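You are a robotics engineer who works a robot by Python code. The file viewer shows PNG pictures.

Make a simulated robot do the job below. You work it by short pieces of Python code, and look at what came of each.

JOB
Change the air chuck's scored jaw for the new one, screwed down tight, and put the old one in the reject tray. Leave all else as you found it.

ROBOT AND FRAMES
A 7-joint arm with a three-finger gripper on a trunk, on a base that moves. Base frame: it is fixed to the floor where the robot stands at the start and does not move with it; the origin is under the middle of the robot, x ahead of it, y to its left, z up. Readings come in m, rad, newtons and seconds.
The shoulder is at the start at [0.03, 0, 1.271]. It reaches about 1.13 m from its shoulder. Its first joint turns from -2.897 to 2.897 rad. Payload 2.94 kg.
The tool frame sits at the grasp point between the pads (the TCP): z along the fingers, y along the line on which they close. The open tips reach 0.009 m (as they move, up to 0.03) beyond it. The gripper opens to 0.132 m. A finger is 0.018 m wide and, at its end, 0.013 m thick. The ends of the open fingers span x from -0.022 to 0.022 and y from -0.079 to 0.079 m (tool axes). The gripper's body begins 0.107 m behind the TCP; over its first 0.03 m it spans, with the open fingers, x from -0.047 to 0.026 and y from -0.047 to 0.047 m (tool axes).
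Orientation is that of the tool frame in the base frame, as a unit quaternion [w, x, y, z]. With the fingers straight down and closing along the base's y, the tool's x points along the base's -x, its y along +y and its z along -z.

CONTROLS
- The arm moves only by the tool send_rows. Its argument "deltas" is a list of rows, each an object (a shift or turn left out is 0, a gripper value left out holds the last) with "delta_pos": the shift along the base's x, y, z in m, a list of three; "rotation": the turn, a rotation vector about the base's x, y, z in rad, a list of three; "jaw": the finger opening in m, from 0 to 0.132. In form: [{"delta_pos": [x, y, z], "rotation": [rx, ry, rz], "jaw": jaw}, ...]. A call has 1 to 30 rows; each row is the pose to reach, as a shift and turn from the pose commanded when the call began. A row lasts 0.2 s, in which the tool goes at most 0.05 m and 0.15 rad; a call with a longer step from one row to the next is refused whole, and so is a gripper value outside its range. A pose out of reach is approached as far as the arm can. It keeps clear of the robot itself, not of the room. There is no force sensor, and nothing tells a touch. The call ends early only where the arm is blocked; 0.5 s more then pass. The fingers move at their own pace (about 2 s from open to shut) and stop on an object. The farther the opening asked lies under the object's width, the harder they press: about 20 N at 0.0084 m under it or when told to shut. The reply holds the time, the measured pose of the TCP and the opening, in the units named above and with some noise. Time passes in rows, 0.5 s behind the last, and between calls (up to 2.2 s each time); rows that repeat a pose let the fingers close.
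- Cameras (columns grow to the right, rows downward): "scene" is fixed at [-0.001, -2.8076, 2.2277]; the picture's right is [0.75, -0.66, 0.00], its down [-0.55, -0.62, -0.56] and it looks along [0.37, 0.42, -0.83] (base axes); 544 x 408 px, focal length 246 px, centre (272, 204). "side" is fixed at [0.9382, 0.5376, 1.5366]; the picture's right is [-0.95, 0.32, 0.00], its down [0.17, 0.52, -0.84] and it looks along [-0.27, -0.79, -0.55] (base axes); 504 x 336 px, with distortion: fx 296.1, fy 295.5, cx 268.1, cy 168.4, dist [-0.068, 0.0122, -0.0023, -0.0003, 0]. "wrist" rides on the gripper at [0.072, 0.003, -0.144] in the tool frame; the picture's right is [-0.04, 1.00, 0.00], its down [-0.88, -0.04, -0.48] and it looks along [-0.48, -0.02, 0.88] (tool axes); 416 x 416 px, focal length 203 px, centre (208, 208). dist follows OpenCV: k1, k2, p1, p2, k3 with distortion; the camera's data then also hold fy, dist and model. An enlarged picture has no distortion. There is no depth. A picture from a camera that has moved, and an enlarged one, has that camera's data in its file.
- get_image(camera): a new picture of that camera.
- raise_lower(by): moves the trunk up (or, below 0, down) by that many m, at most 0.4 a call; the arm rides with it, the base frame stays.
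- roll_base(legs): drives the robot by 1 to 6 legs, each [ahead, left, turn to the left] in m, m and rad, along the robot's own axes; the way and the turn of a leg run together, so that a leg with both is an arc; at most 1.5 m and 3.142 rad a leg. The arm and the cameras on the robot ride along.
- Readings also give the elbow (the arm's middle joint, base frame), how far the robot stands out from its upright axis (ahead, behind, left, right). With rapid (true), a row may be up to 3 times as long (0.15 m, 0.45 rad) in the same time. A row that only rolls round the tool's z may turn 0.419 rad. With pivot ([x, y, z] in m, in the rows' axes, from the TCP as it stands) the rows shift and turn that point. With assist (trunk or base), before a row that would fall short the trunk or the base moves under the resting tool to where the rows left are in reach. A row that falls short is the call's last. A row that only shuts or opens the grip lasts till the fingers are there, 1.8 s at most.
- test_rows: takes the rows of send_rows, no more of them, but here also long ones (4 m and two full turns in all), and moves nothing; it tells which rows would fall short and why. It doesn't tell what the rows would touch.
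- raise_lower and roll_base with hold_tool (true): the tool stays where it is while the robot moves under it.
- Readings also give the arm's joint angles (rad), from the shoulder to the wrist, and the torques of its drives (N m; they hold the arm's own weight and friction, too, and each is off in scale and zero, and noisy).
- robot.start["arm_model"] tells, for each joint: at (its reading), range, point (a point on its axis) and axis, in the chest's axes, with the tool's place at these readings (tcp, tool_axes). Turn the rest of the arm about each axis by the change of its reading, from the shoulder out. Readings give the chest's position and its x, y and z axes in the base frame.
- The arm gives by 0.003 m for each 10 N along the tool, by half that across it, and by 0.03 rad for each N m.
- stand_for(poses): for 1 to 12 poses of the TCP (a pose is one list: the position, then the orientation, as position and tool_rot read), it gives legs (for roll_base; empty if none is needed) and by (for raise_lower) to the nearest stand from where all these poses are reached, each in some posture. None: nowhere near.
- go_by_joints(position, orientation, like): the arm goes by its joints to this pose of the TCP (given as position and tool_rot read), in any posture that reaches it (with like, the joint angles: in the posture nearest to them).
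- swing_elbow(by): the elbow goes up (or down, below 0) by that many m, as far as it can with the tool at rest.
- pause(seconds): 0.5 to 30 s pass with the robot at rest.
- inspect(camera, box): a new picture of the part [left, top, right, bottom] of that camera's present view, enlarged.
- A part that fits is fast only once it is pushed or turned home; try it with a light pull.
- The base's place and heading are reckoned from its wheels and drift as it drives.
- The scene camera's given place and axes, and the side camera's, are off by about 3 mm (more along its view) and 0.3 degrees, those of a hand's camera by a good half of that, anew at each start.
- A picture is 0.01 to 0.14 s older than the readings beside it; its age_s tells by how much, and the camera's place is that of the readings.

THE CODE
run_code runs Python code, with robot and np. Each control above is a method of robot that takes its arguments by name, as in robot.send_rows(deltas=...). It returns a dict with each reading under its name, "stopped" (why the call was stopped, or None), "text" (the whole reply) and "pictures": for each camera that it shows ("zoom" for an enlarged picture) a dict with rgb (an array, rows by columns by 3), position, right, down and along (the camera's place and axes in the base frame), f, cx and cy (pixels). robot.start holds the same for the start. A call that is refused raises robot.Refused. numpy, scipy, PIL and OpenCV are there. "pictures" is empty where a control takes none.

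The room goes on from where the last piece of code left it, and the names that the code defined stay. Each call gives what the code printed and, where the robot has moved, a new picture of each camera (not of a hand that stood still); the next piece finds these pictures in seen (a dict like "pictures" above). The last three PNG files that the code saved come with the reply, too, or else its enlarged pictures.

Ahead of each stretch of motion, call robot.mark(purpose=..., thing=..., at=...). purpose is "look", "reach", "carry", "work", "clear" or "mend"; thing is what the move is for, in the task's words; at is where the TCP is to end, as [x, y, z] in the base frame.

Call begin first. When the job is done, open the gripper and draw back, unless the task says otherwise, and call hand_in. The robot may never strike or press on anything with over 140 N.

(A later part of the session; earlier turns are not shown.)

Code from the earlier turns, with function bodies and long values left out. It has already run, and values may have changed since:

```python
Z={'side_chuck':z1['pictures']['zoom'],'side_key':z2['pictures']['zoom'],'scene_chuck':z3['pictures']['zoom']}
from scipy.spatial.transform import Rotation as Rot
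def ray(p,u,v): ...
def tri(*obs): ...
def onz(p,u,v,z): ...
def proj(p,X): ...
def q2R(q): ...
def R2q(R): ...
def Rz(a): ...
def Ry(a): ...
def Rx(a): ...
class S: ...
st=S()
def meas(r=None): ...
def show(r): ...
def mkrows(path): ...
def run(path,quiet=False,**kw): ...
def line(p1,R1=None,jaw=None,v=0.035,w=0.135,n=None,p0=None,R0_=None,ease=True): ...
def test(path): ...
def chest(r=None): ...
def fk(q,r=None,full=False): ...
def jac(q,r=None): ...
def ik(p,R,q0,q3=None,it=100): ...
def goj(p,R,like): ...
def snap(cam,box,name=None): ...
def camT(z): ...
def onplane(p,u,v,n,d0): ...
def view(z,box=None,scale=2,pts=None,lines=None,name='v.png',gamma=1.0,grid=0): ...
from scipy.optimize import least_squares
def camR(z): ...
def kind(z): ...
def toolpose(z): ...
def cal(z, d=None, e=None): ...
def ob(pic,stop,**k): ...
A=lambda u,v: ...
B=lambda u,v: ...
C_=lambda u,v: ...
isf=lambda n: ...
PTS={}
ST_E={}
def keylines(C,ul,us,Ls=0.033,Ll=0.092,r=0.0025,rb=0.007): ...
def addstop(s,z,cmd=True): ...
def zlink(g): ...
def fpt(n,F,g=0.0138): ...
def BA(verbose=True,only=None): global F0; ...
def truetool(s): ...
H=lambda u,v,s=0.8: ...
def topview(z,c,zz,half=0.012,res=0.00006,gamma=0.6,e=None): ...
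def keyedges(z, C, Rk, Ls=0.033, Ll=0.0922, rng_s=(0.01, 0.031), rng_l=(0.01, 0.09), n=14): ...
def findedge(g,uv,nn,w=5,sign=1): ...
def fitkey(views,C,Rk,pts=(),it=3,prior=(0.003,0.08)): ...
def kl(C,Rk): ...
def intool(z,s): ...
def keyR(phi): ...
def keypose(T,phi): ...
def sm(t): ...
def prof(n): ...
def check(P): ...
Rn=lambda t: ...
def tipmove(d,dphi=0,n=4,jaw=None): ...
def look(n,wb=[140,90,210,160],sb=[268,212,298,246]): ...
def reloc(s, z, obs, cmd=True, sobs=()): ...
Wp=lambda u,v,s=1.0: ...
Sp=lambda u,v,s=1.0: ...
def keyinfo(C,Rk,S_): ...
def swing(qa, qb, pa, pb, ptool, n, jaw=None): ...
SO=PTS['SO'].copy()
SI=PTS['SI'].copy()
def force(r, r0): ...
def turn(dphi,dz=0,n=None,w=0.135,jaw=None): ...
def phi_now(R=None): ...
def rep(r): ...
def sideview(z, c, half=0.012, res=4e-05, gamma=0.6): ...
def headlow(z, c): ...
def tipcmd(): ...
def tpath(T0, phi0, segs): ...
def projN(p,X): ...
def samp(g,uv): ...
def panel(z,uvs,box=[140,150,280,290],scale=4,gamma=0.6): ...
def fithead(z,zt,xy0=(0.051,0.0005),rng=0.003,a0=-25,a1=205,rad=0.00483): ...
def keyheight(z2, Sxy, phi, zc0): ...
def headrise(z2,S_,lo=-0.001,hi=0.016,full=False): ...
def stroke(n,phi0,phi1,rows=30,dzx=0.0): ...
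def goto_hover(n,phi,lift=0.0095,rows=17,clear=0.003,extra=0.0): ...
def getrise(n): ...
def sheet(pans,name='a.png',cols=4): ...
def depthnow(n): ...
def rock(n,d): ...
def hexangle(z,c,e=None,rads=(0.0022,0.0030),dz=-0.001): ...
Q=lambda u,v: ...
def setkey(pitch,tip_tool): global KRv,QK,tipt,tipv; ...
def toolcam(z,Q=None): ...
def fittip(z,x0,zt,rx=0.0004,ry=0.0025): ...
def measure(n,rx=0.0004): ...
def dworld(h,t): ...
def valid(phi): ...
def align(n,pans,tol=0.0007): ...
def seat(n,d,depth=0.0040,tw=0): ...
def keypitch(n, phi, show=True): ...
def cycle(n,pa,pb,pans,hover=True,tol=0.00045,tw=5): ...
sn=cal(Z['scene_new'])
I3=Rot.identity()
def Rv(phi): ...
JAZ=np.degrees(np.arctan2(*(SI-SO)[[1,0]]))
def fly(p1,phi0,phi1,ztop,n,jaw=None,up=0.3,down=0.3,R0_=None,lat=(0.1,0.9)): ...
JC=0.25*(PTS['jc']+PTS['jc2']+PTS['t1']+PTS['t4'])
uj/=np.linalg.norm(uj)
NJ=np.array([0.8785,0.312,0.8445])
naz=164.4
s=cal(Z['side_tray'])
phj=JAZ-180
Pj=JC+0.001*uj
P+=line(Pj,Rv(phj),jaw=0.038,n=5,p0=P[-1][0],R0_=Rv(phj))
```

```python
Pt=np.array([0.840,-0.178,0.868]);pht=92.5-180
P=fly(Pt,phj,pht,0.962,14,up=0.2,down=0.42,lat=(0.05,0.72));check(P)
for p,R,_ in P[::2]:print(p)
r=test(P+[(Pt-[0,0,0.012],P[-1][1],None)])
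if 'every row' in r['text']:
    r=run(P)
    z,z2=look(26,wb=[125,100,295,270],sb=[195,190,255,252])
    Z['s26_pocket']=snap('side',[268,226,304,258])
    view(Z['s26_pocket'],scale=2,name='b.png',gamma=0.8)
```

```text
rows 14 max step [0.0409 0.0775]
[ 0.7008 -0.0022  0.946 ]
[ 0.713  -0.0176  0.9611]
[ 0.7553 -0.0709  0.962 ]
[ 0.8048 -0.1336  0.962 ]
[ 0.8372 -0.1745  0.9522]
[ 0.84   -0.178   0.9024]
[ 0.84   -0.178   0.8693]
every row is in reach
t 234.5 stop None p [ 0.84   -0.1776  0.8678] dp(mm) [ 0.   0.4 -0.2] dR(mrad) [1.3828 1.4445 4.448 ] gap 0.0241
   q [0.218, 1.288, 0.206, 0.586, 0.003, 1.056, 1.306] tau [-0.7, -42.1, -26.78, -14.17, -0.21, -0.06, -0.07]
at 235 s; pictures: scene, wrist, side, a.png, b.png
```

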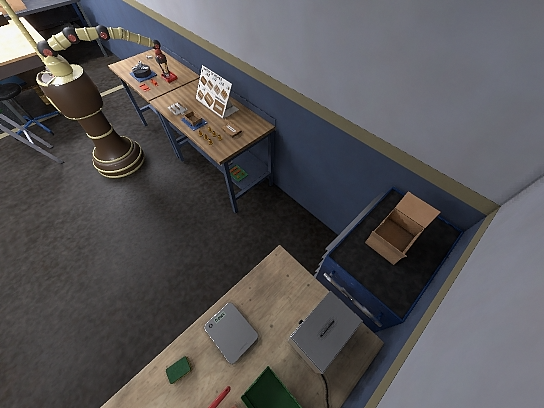

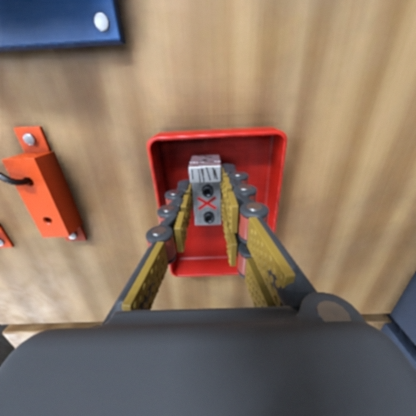

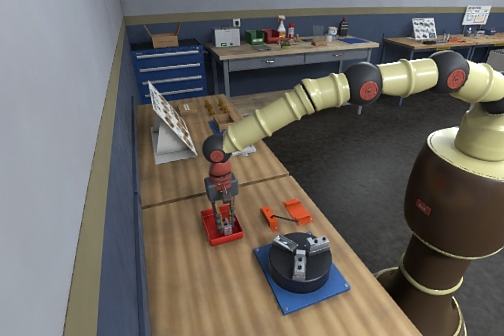

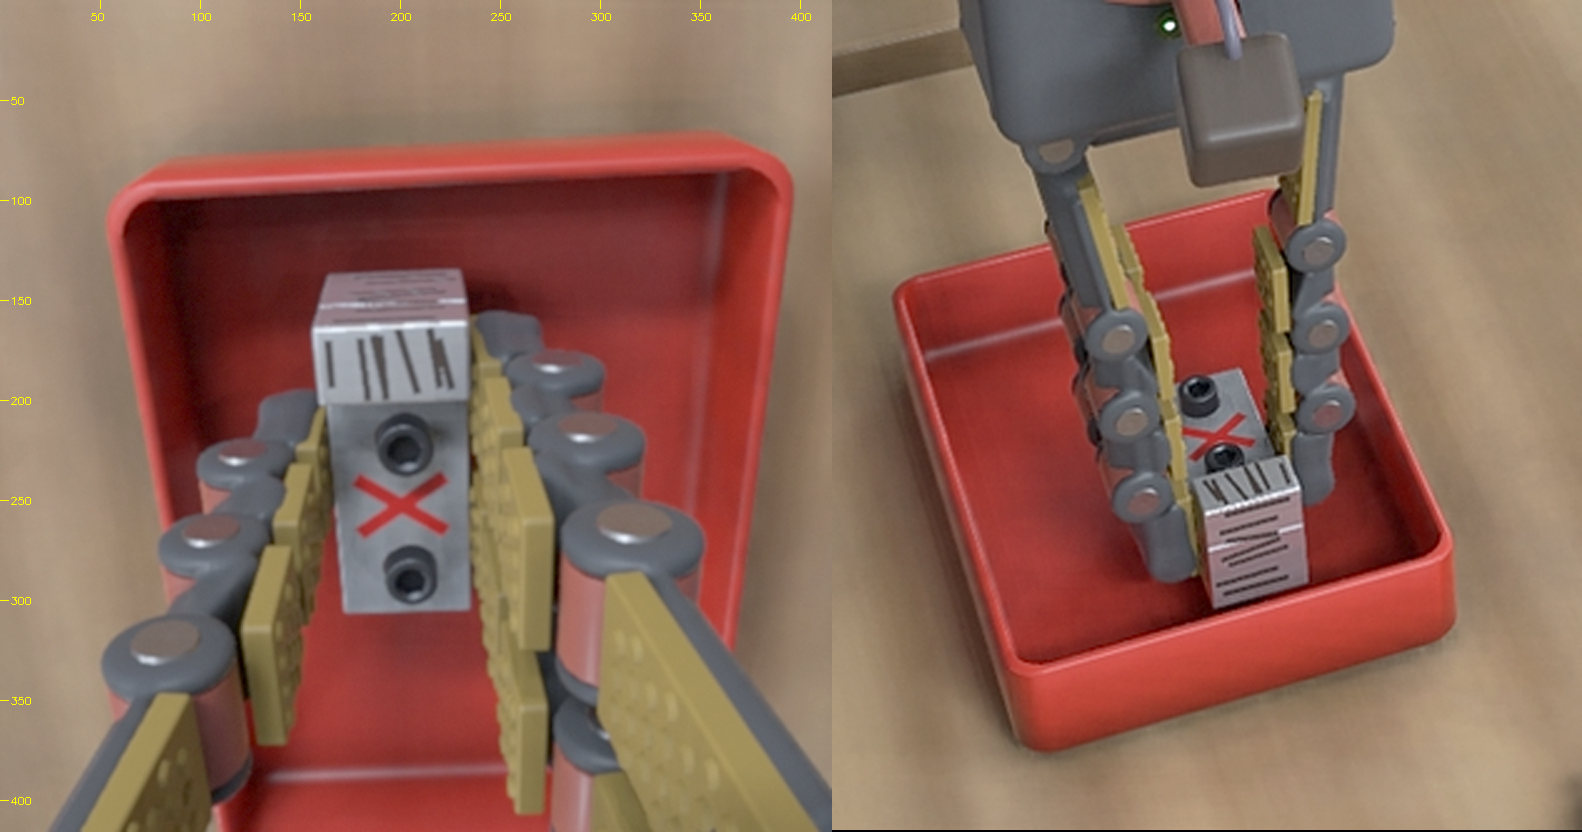

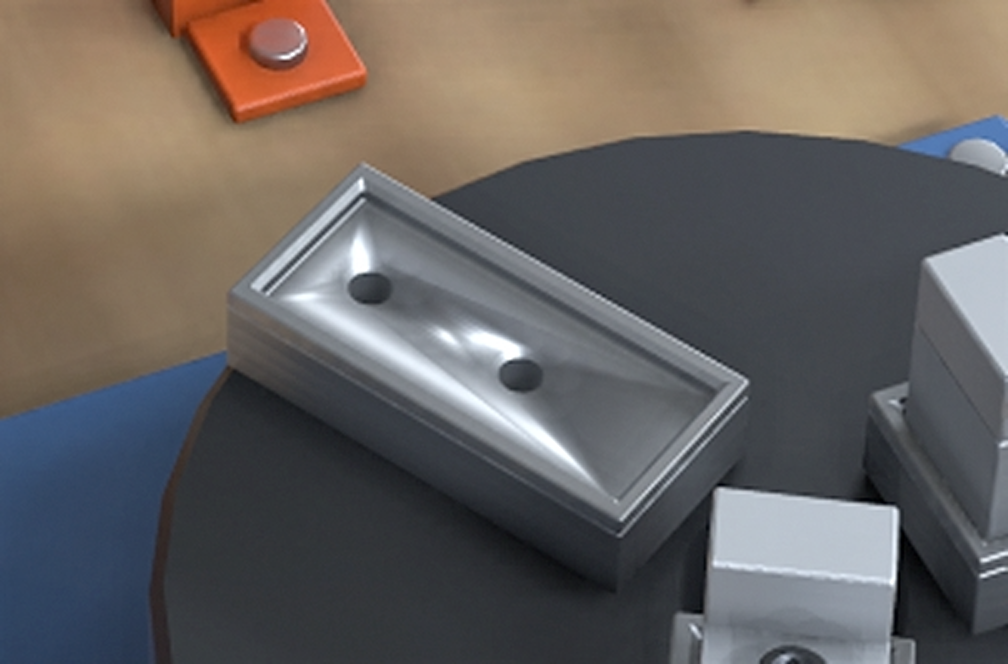

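```python
s=cal(Z['s26_pocket'])
for n,(u,v) in(('SO',(370,287)),('SI',(520,374))):
    o,d=ray(s,u/2,v/2);k=((PTS[n]-o)[:2]@d[:2])/(d[:2]@d[:2]);print(n,o+k*d)
r=run(line(st.p-[0,0,0.0095],n=5))
z,z2=look(27,wb=[160,140,260,240],sb=[205,205,245,245])
```

```text
SO [ 0.7124 -0.0197  0.898 ]
SI [0.6984 0.002  0.8979]
t 235.7 stop None p [ 0.8393 -0.1769  0.8588] dp(mm) [-0.7  1.1  0.3] dR(mrad) [1.3828 1.4445 4.448 ] gap 0.0241
   q [0.218, 1.3, 0.206, 0.579, 0.003, 1.049, 1.306] tau [-0.88, -41.61, -25.85, -13.57, -0.09, -0.19, -0.1]
at 236 s; pictures: scene, wrist, side, a.png
```

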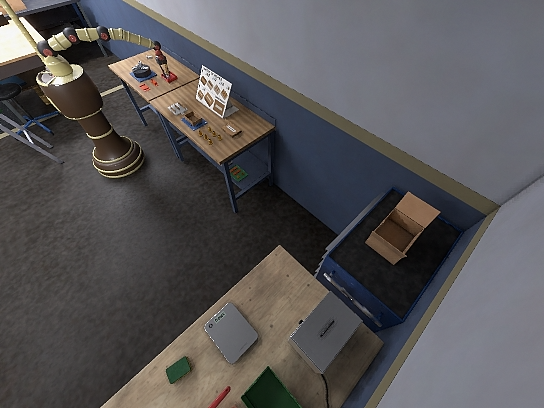

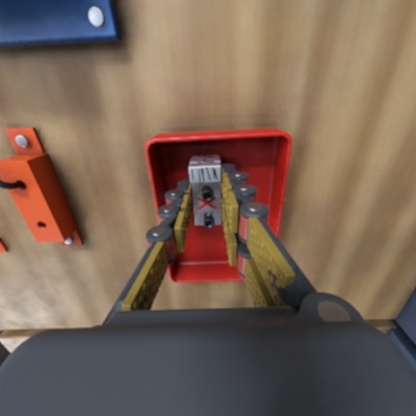

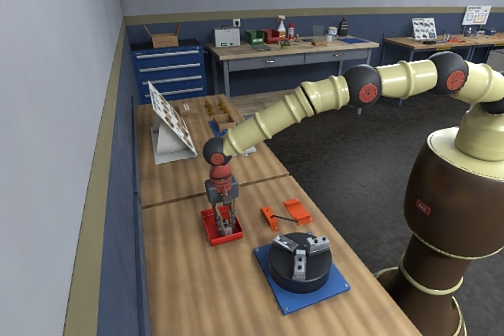

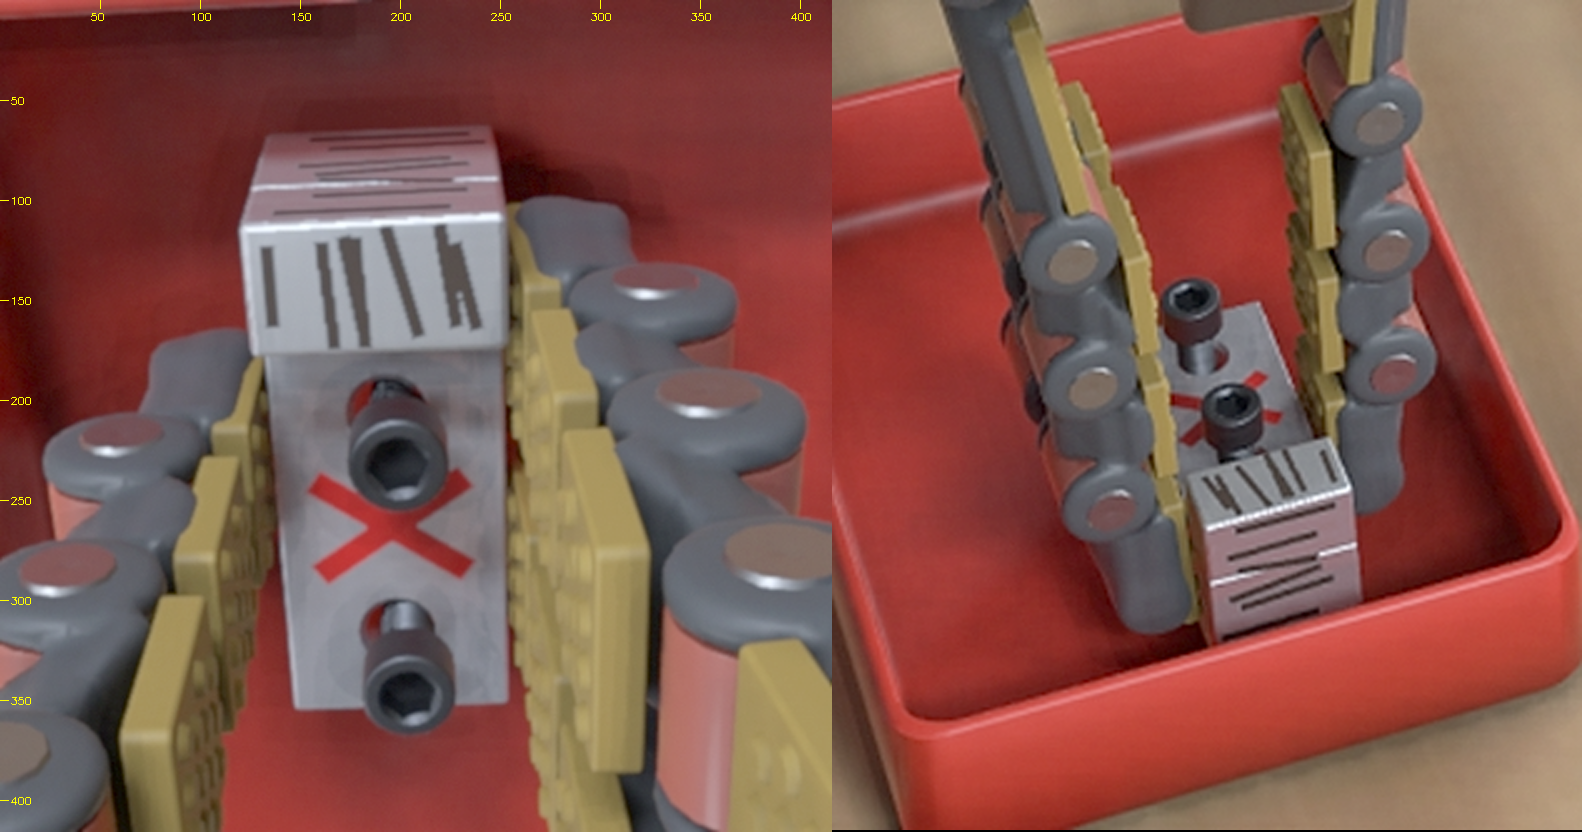

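```python
r=run(line(st.p-[0,0,0.0015],n=2))
z,z2=look(28,wb=[160,140,260,240],sb=[205,205,245,245])
c=toolcam(z,I3)
print(onplane(c,302/2,709/2,[0,0,1],0.0152)*1000,onplane(c,508/2,702/2,[0,0,1],0.0152)*1000)
```

```text
t 236.3 stop None p [ 0.8399 -0.1795  0.8594] dp(mm) [-0.1 -1.5  2.4] dR(mrad) [-1.4446  1.3829  1.6207] gap 0.0241
   q [0.218, 1.312, 0.199, 0.569, 0.002, 1.056, 1.307] tau [-0.14, -39.36, -24.28, -12.48, -0.29, -0.53, -0.12]
[-31.6398 -11.3766  15.2   ] [-31.6409  11.888   15.2   ]
at 236 s; pictures: scene, wrist, side, a.png
```

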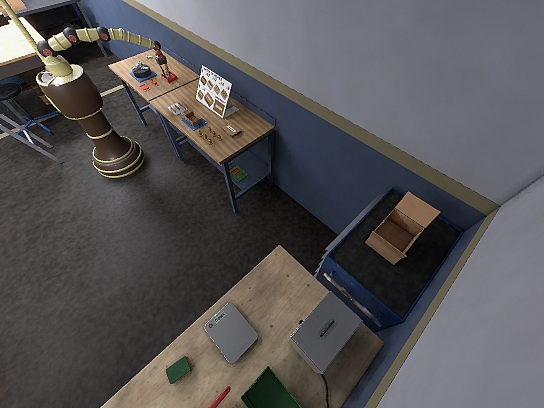

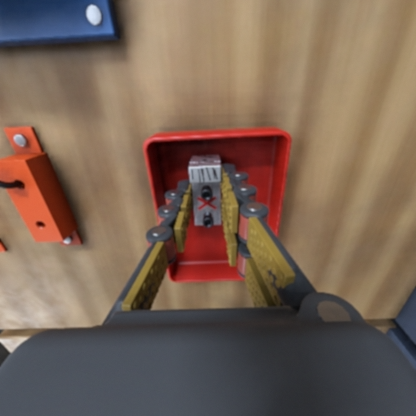

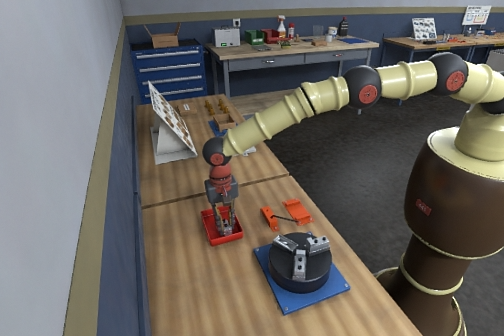

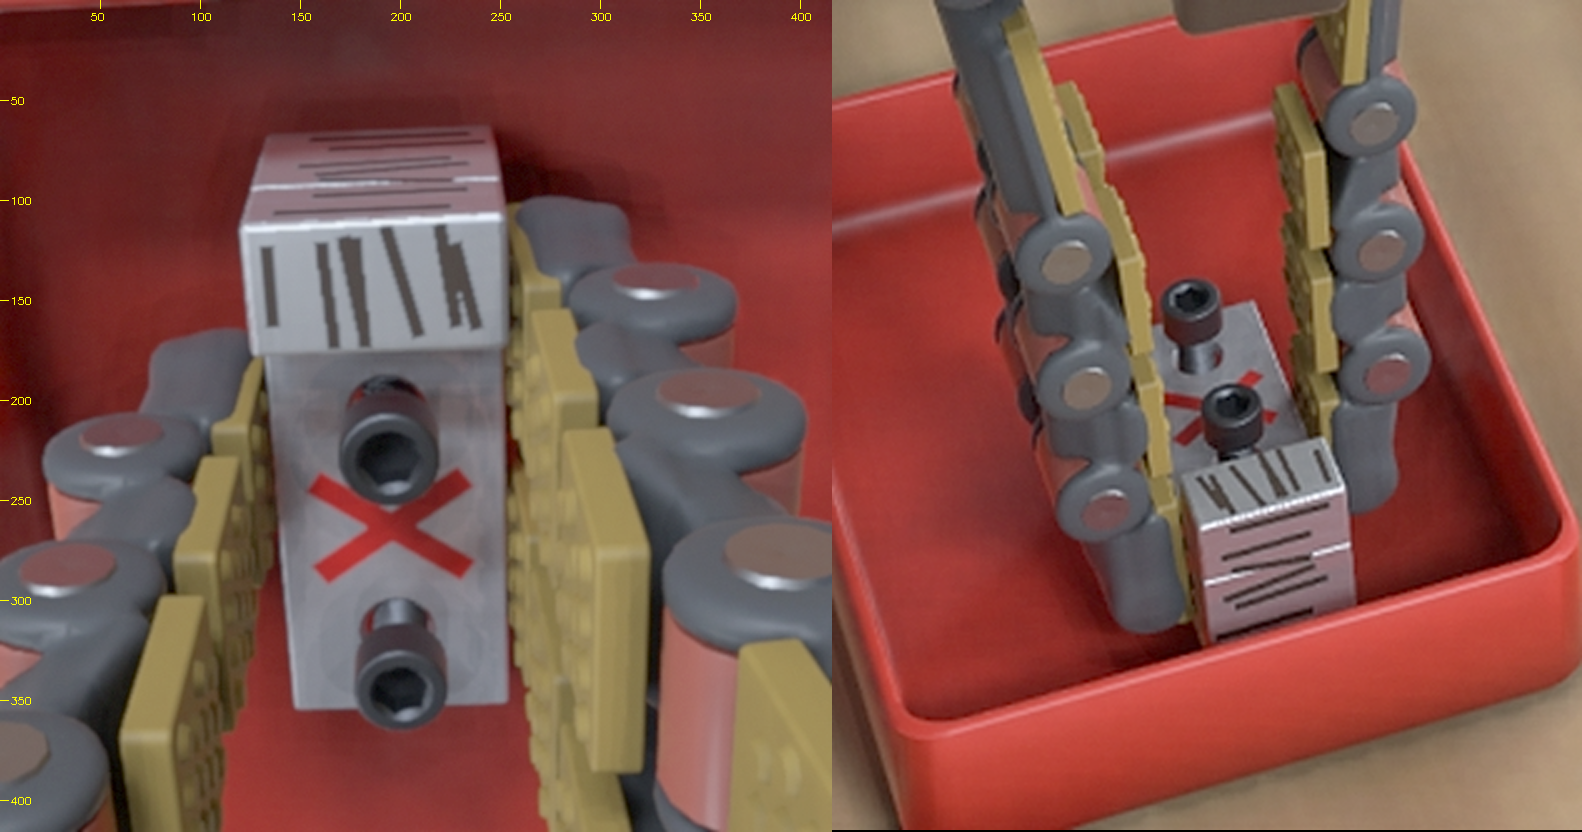

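```python
robot.mark(purpose='clear',thing='scored jaw',at=list(map(float,st.p+[0,0,0.05])))
r=run([(st.p+[0,0,0.001],st.R,0.038)]*3,quiet=True)
Z['w29']=snap('wrist',[160,140,260,240]);Z['s29']=snap('side',[205,205,245,245]);st.p29=(st.p.copy(),st.R)
def Rjaw(az,tilt=16): return Rv(az-180)*Ry(-tilt) 
Rn_=Rjaw(naz);print(Rn_.apply([0,0,1]))
NJ=np.array([0.8755,0.3128,0.8405])
for n,(u,v),zz in[('hole in',(251,168),0.8405),('hole out',(289,160),0.8405),('tooth',(218,156),0.8525)]:print(n,onz(sn,u,v,zz))
hi_,ho_=onz(sn,251,168,0.8405),onz(sn,289,160,0.8405);un=(hi_-ho_)/np.linalg.norm(hi_-ho_);NJ=hi_-0.0058*un
Pn=NJ+0.002*un+[0,0,-0.009]-Rn_.apply([0,0,0.0278]);pre=Pn-0.05*Rn_.apply([0,0,1]);print(Pn,pre)
P=line(st.p+[0,0,0.045],n=3,ease=False);p0=P[-1][0];Ra=st.R;rv=(Rn_*Ra.inv()).as_rotvec()
for t in prof(16):
    s=0.5*t+0.5*sm(t);p=p0+(pre-p0)*s;p[2]+=0.04*np.sin(np.pi*t)**0.8;p[0]-=0.02*np.sin(np.pi*t);P.append((p,Rot.from_rotvec(rv*s)*Ra,0.042))
check(P);r=test(P+[(Pn,Rn_,None)])
if 'every row' in r['text']:
    robot.mark(purpose='reach',thing='new jaw',at=list(map(float,Pn)))
    r=run(P)
    z=snap('wrist',[150,110,270,230],'w30');z2=snap('scene',[138,50,162,68],'c30');z3=snap('side',[205,205,245,245],'s30')
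    view(z,scale=2.5,name='a.png',gamma=0.8,grid=25);view(z3,scale=2,name='b.png',gamma=0.8)
```

```text
[ 0.2655 -0.0741 -0.9613]
hole in [0.8746 0.3231 0.8405]
hole out [0.9    0.316  0.8405]
tooth [0.8571 0.3272 0.8525]
[0.8708 0.3241 0.8582] [0.8576 0.3278 0.9063]
rows 19 max step [0.0444 0.1124]
every row is in reach
t 242.2 stop None p [0.8575 0.3268 0.9057] dp(mm) [-0.0681 -1.045  -0.5862] dR(mrad) [ 0.188  -0.2845 -3.2044] gap 0.0417
   q [-0.431, 1.244, 0.213, 0.595, -0.234, 0.88, 0.838] tau [-0.37, -42.72, -26.67, -14.1, -0.41, -0.7, -0.1]
at 242 s; pictures: scene, wrist, side, a.png, b.png
```

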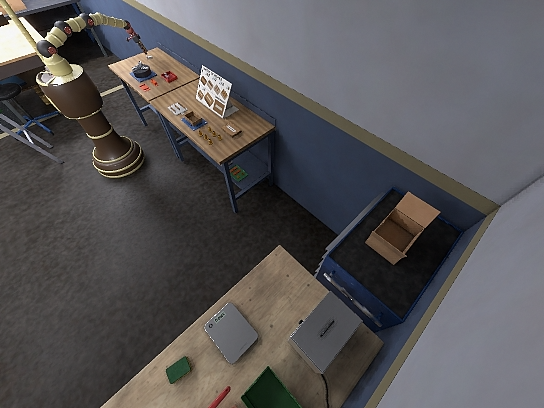

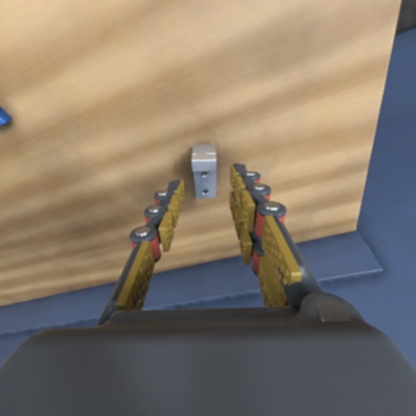

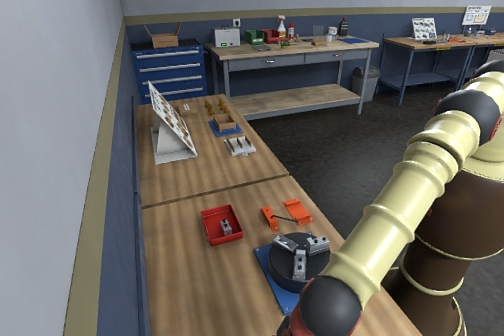

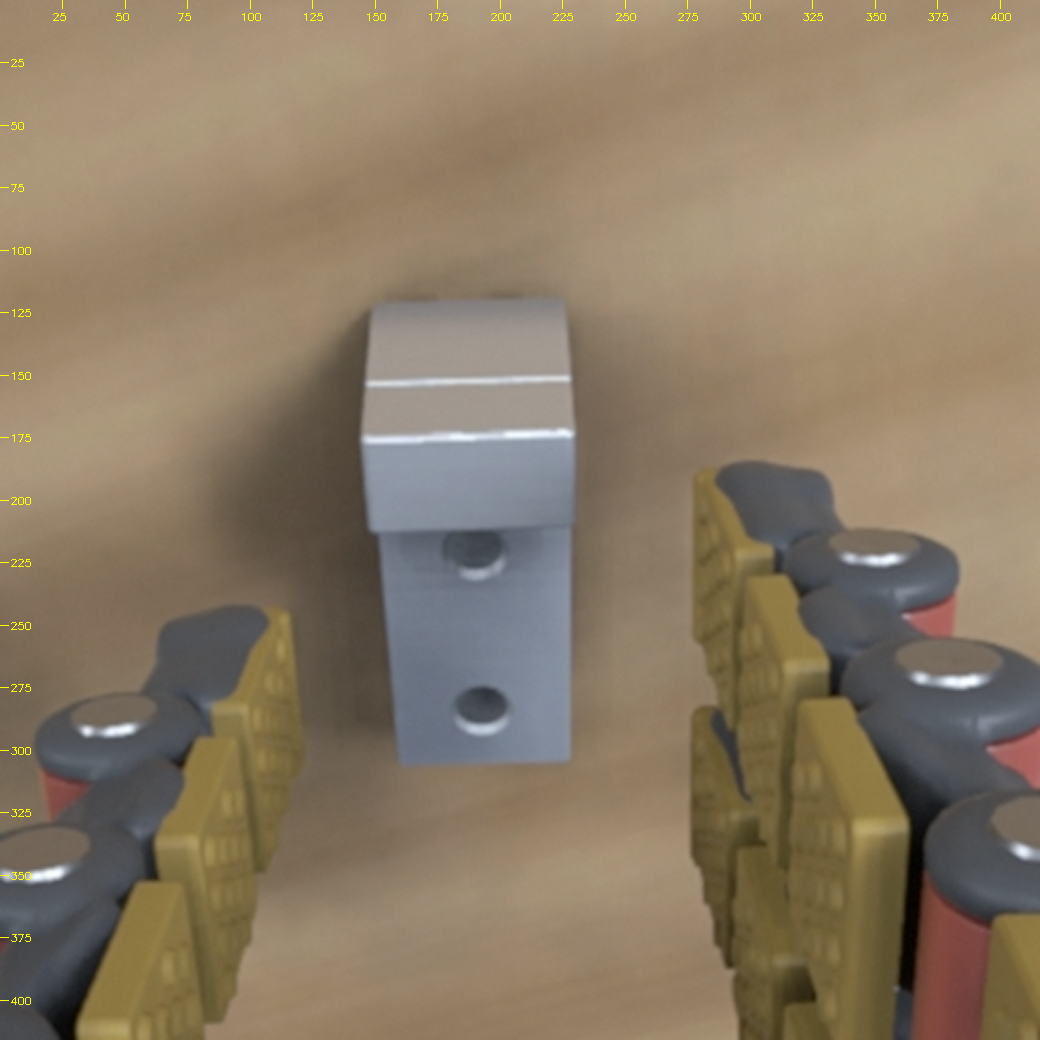

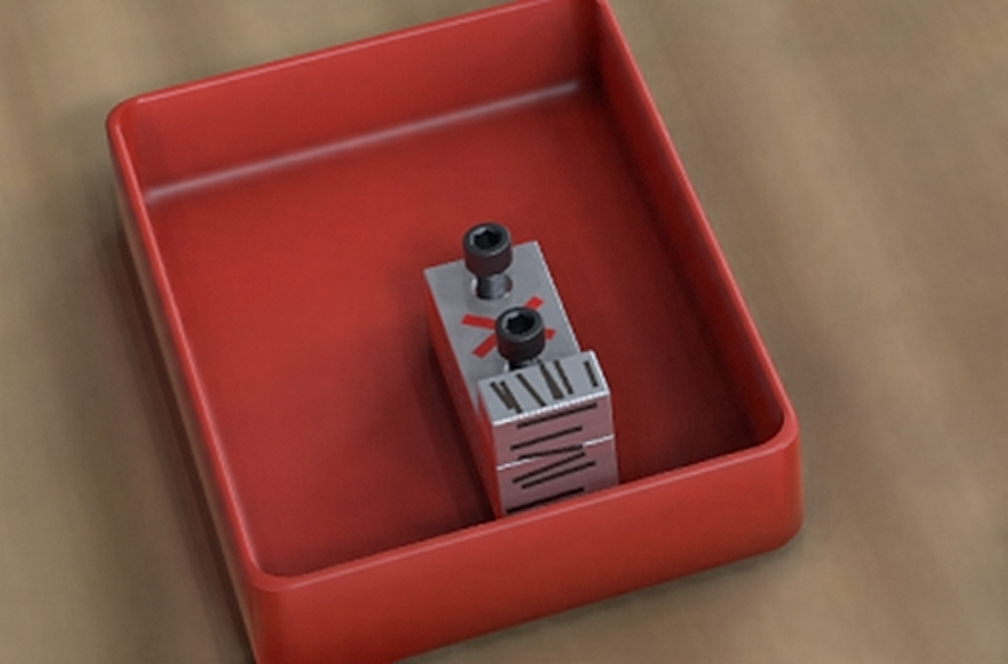

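```python
hl,hw,tu_=0.0297,0.0118,0.0173
JP={'biL':[hl,hw,-0.02],'biR':[hl,-hw,-0.02],'miL':[hl,hw,0],'miR':[hl,-hw,0],'tiL':[hl,hw,0.012],'tiR':[hl,-hw,0.012],'toL':[tu_,hw,0.012],'toR':[tu_,-hw,0.012],'moL':[-hl,hw,0],'moR':[-hl,-hw,0],'boL':[-hl,hw,-0.02],'boR':[-hl,-hw,-0.02],'hi':[0.0058,0,0],'ho':[-0.020,0,0]}
JP={k:np.array(v) for k,v in JP.items()}
def worldcam(z,wts=(0.35,0.3,0.35),pose=None):
    tp,tR=toolpose(z);mp,mR=z['tcp'];cp,cR=pose or (st.p,st.R)
    p=wts[0]*tp+wts[1]*mp+wts[2]*cp;R=Rot.concatenate([tR,mR,cR]).mean(weights=[.4,.4,.2]);c=toolcam(z,I3);M=R.as_matrix()
    return dict(c,position=p+M@c['position'],right=M@c['right'],down=M@c['down'],along=M@c['along'],tcp=(p,R))
def fitjaw(obs,p0,az0,zsd=0.002,tiltsd=1e-4):
    def pose(x):return np.array(p0)+x[:3],Rot.from_rotvec([x[4],x[5],0])*Rz(az0+np.degrees(x[3]))
    def f(x):
        p,R=pose(x);return np.r_[np.concatenate([(proj(c,p+R.apply(JP[n]))-[u,v])/sg for c,n,u,v,sg in obs]),x[2]/zsd,x[4:]/tiltsd]
    sol=least_squares(f,np.zeros(6),x_scale=[.001]*3+[.02]*3);p,R=pose(sol.x)
    print('jaw',p,'az %.1f'%(az0+np.degrees(sol.x[3])),'tilt',np.degrees(sol.x[4:]).round(2),'res',np.abs(sol.fun).max().round(1),'sd',(np.sqrt(np.diag(np.linalg.inv(sol.jac.T@sol.jac)))*1000).round(1))
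    return p,R,az0+np.degrees(sol.x[3])
c=worldcam(Z['w30'])
ob_=[(c,n,u/2.5,v/2.5,0.8) for n,u,v in[('biL',372,303),('biR',565,298),('miL',366,384),('miR',571,378),('tiL',362,439),('tiR',574,432),('toL',371,532),('toR',573,525),('moL',401,766),('moR',571,762),('hi',474,552),('ho',482,710)]]
NJ,RJ,naz=fitjaw(ob_,NJ,naz,zsd=0.001)
un=RJ.apply([1,0,0]);Rn_=Rjaw(naz);Pn=NJ+0.002*un+[0,0,-0.009]-Rn_.apply([0,0,0.0280]);print(Pn)
robot.mark(purpose='reach',thing='new jaw',at=list(map(float,Pn)))
P=line(Pn-0.025*Rn_.apply([0,0,1]),Rn_,jaw=0.038,n=3,ease=False);P+=line(Pn,Rn_,jaw=0.038,n=5,p0=P[-1][0],R0_=Rn_)
r=run(P)
z=snap('wrist',[150,130,270,250],'w31');view(z,scale=2.5,name='a.png',gamma=0.8,grid=25);
```

```text
jaw [0.8795 0.3188 0.8413] az 163.6 tilt [-0. -0.] res 0.9 sd [0.3 0.1 0.5 3.  0.1 0.1]
[0.8702 0.3215 0.8592]
t 244.2 stop None p [0.8709 0.3221 0.8569] dp(mm) [ 0.6761  0.5724 -2.3057] dR(mrad) [-2.3901  1.8066  2.71  ] gap 0.0375
   q [-0.417, 1.414, 0.14, 0.469, -0.227, 0.913, 0.824] tau [0.0, -43.2, -26.27, -13.97, -0.51, -0.71, -0.05]
at 244 s; pictures: scene, wrist, side, a.png
```

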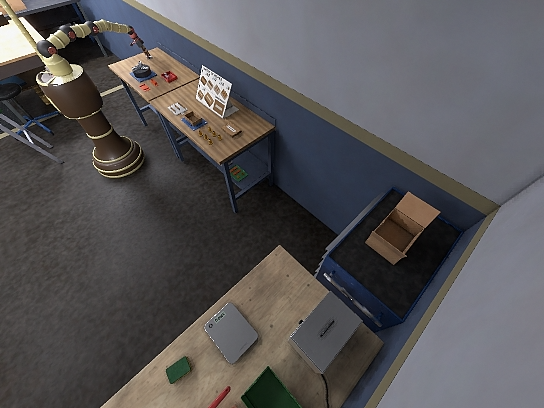

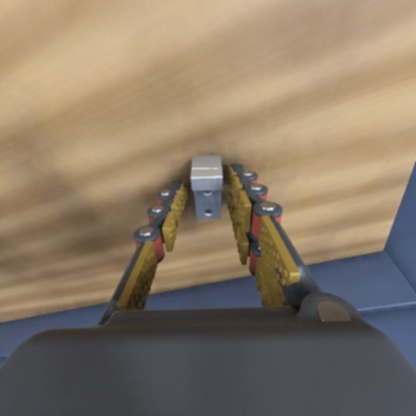

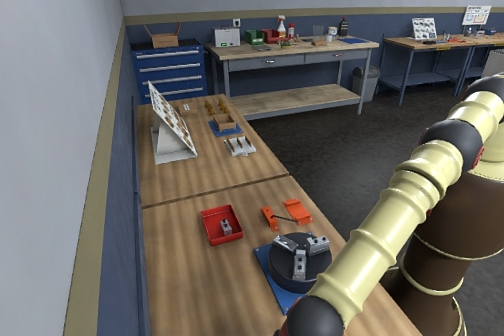

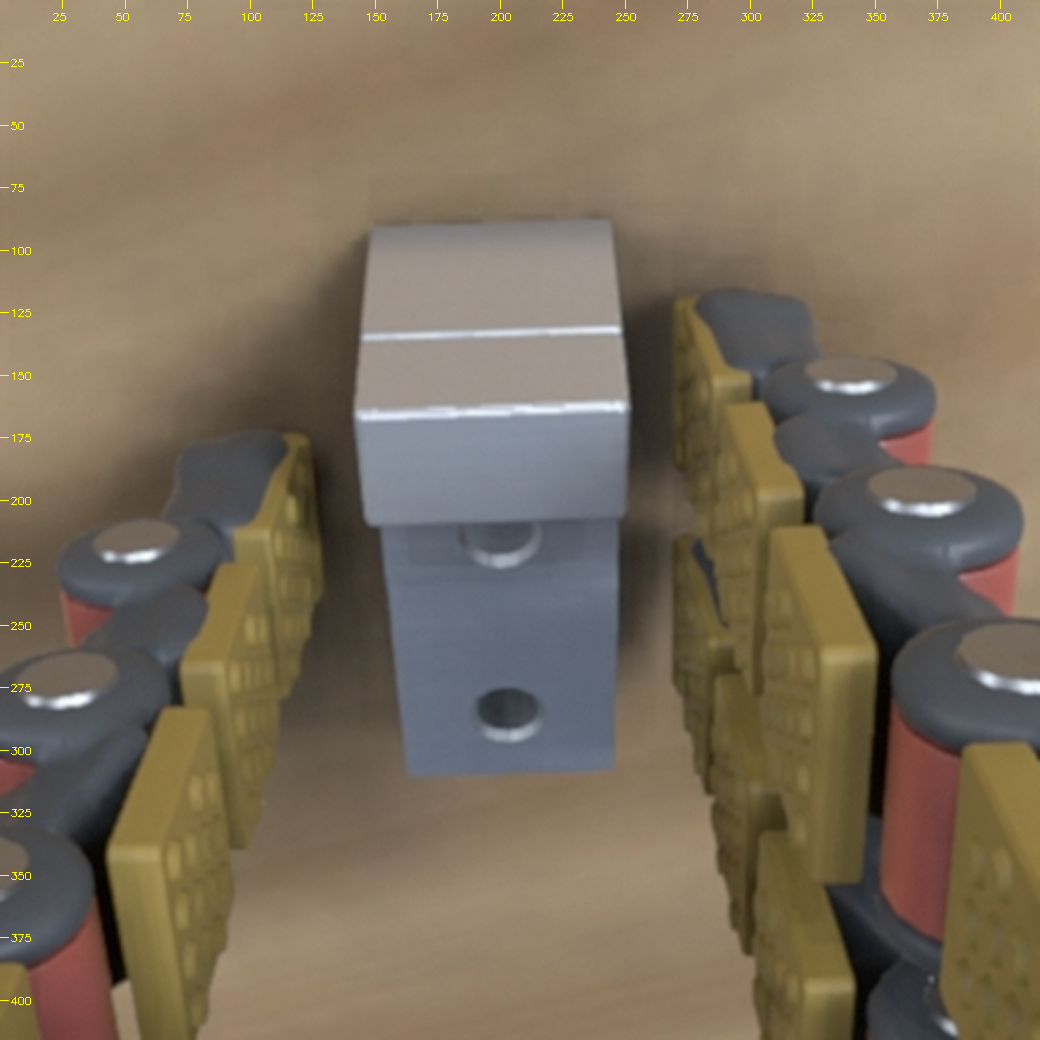

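```python
c=worldcam(Z['w31']);tp,tR=c['tcp']
ob_=[(c,n,u/2.5,v/2.5,0.8) for n,u,v in[('biL',371,228),('biR',611,219),('miL',361,337),('miR',622,330),('tiL',355,415),('tiR',629,405),('toL',366,525),('toR',627,517),('moL',407,776),('moR',614,769),('ho',507,714)]]
NJ2,RJ2,naz2=fitjaw(ob_,NJ,naz,zsd=0.001)
for X in([0.022,0,0.0278],[0,0,0.0278],[-0.022,0,0.0278]):print(RJ2.inv().apply(tp+tR.apply(X)-NJ2)*1000)
```

```text
jaw [0.8797 0.3197 0.8404] az 163.3 tilt [-0. -0.] res 1.6 sd [0.3 0.1 0.4 2.5 0.1 0.1]
[ 23.2028   0.8442 -15.3716]
[ 2.0432  0.6839 -9.351 ]
[-19.1164   0.5236  -3.3305]
at 244 s; pictures: none, as the robot has not moved
```

```python
r=run([(st.p+[0,0,0.0003],st.R,0.0)]*4)
jt=tR.inv().apply(NJ2-tp);jt[1]=0;print(jt*1000)
Rc=Rjaw(JAZ);Pc=JC-Rc.apply(jt);hov=Pc+[0,0,0.0085]
p0=st.p.copy();Ra=st.R;rv=(Rc*Ra.inv()).as_rotvec();P=[]
for t in prof(21):
    s=sm((t-0.08)/0.70);p=p0+(hov-p0)*s;p[2]=p0[2]+(0.988-p0[2])*sm(t/0.42)+(hov[2]-0.988)*sm((t-0.68)/0.32);P.append((p,Rot.from_rotvec(rv*s)*Ra,None))
check(P)
for p,R,_ in P[::2]:print(p+R.apply(jt)-[0,0,0.02])
r=test(P)
if 'every row' in r['text']:
    robot.mark(purpose='carry',thing='new jaw',at=list(map(float,Pc)))
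    r=run(P)
    z,z2=look(32,wb=[160,125,260,225],sb=[262,218,308,262])
```

```text
t 245.8 stop None p [0.8712 0.3223 0.8572] dp(mm) [ 0.9761  0.7724 -2.3057] dR(mrad) [-5.7015  6.5657  2.3606] gap 0.0239
   q [-0.419, 1.421, 0.134, 0.464, -0.227, 0.92, 0.822] tau [-0.57, -42.92, -26.44, -14.24, -0.46, -0.64, -0.07]
[-4.5291  0.     19.3643]
rows 21 max step [0.0403 0.079 ]
[0.8795 0.3188 0.8228]
[0.8786 0.3171 0.8437]
[0.8627 0.288  0.888 ]
[0.8322 0.2324 0.9315]
[0.794  0.1631 0.9506]
[0.7551 0.093  0.9506]
[0.7225 0.0347 0.9506]
[0.7035 0.0009 0.9473]
[ 0.7013 -0.003   0.929 ]
[ 0.7013 -0.003   0.9105]
[ 0.7013 -0.003   0.9068]
every row is in reach
t 250.4 stop None p [0.6969 0.0036 0.9451] dp(mm) [ 0.803  -1.5519  0.9342] dR(mrad) [-4.3792  2.997   3.1144] gap 0.0239
   q [-0.105, 0.536, 0.653, 1.292, -0.471, 0.579, 1.487] tau [-0.62, -32.29, -23.87, -10.89, -0.46, -0.29, -0.13]
at 250 s; pictures: scene, wrist, side, a.png
```

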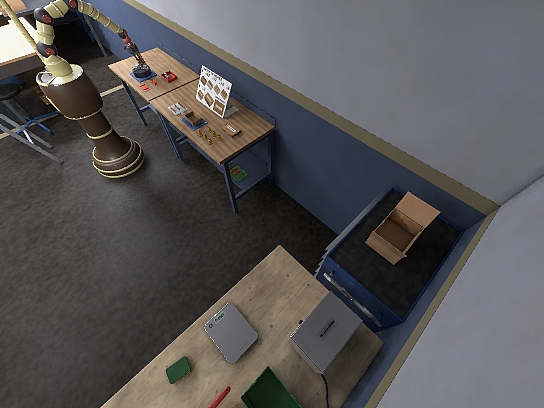

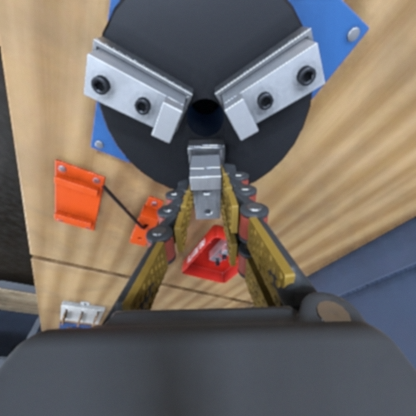

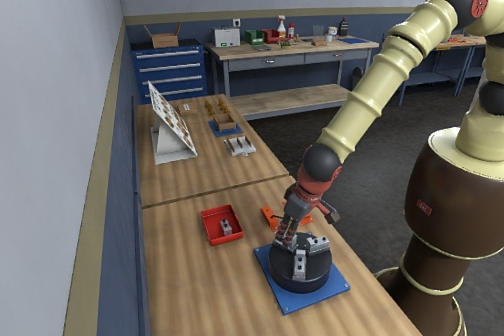

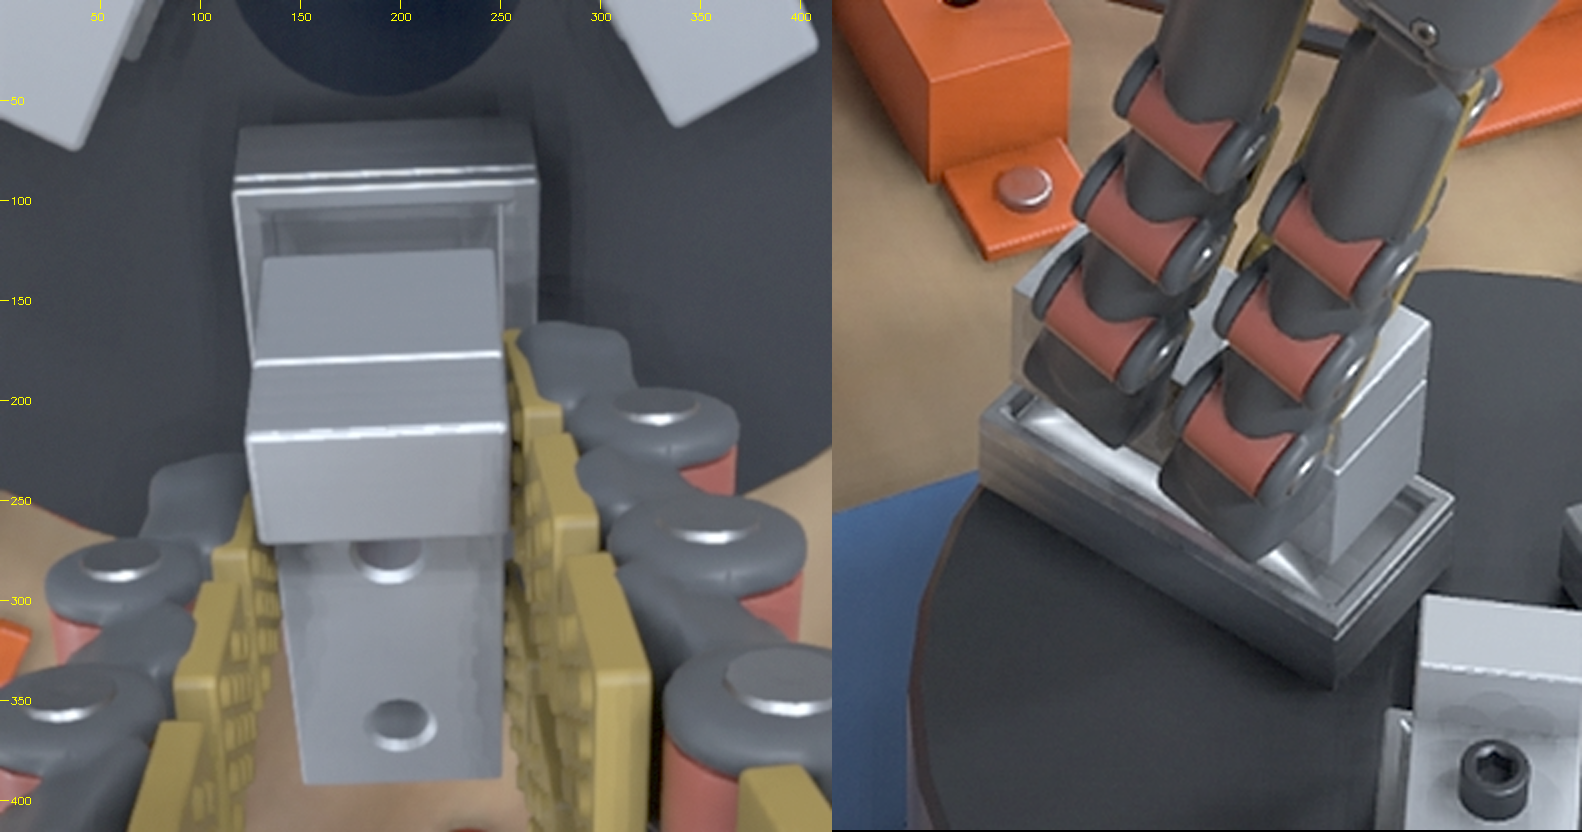

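```python
zb=snap('wrist',[70,30,340,130]);Z['w32b']=zb
tp,tR=reloc(32,z,[(z,'r4',*Wp(234,194)),(z,'r1',*Wp(540,181))])
c=cal(z,e=ST_E[32]);s=cal(z2)
ob_=[(c,n,u/2,v/2,0.8) for n,u,v in[('biL',264,257),('biR',493,249),('miL',253,364),('miR',501,353),('tiL',246,438),('tiR',507,425),('toL',259,544),('toR',505,535),('moL',303,784),('moR',503,778),('ho',400,725)]]
ob_+=[(s,n,*Sp(u,v,0.8)) for n,u,v in[('biR',1335,562),('miR',1337,472),('biL',1420,472),('miL',1426,378),('tiL',1431,322),('moR',1013,286),('boR',1012,383)]]
pj,Rj,azj=fitjaw(ob_,JC+[0,0,0.0085],JAZ,zsd=0.01,tiltsd=0.05)
print((pj-JC)*1000,azj-JAZ)
for n in('biL','biR','boL','boR'):print(n,(pj+Rj.apply(JP[n])-JC-Rz(JAZ).apply(JP[n]))*1000)
print('rim centre',0.25*(PTS['r1']+PTS['r2']+PTS['r3']+PTS['r4']),JC,[proj(s,PTS[k]) for k in('r1','r2','r4')],Sp(1336,627),Sp(980,417),Sp(1456,497))
```

```text
stop 32 tool [0.6962 0.0041 0.9443] off cmd [ 0.0873 -1.0783  0.1557] [-3.4979  3.131   3.3615] res 1.1239205882288843
jaw [ 0.7013 -0.0042  0.9265] az 123.3 tilt [-0.21 -0.33] res 2.2 sd [0.1 0.1 0.2 2.  2.9 3.2]
[-0.0432 -1.2207  8.1518] 0.46710220294262683
biL [-0.0777 -1.5075  7.9338]
biR [-0.1828 -1.3461  7.9998]
boL [ 0.3271 -1.2427  8.3046]
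boR [ 0.222  -1.0813  8.3707]
rim centre [ 0.7017 -0.0031  0.9009] [ 0.7013 -0.003   0.9183] [array([301.4936, 250.8519]), array([158.9288, 166.5036]), array([347.8621, 198.914 ])] (301.6, 250.8, 1.0) (159.2, 166.8, 1.0) (349.6, 198.8, 1.0)
at 250 s; pictures: 343_zoom.png
```

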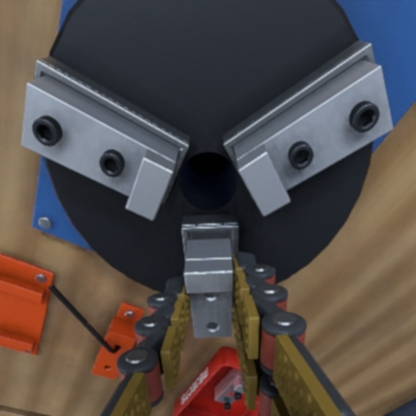

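```python
Rc2=Rz(-0.4)*st.R;cj=st.p+st.R.apply(jt)+[0.0001,0.0011,0];p1=cj-Rc2.apply(jt)
P=line(p1-[0,0,0.002],Rc2,n=2);P+=line(p1-[0,0,0.009],Rc2,n=6,p0=P[-1][0],R0_=Rc2)
r=run(P)
z,z2=look(33,wb=[160,125,260,225],sb=[262,218,308,262])
```

```text
t 252.1 stop None p [0.697  0.0055 0.9372] dp(mm) [ 0.746  -0.7884  2.0342] dR(mrad) [ 1.7914 -1.0083  0.2378] gap 0.0239
   q [-0.106, 0.545, 0.66, 1.286, -0.475, 0.567, 1.501] tau [-0.97, -30.55, -22.64, -10.55, -0.41, -0.14, -0.06]
at 252 s; pictures: scene, wrist, side, a.png
```

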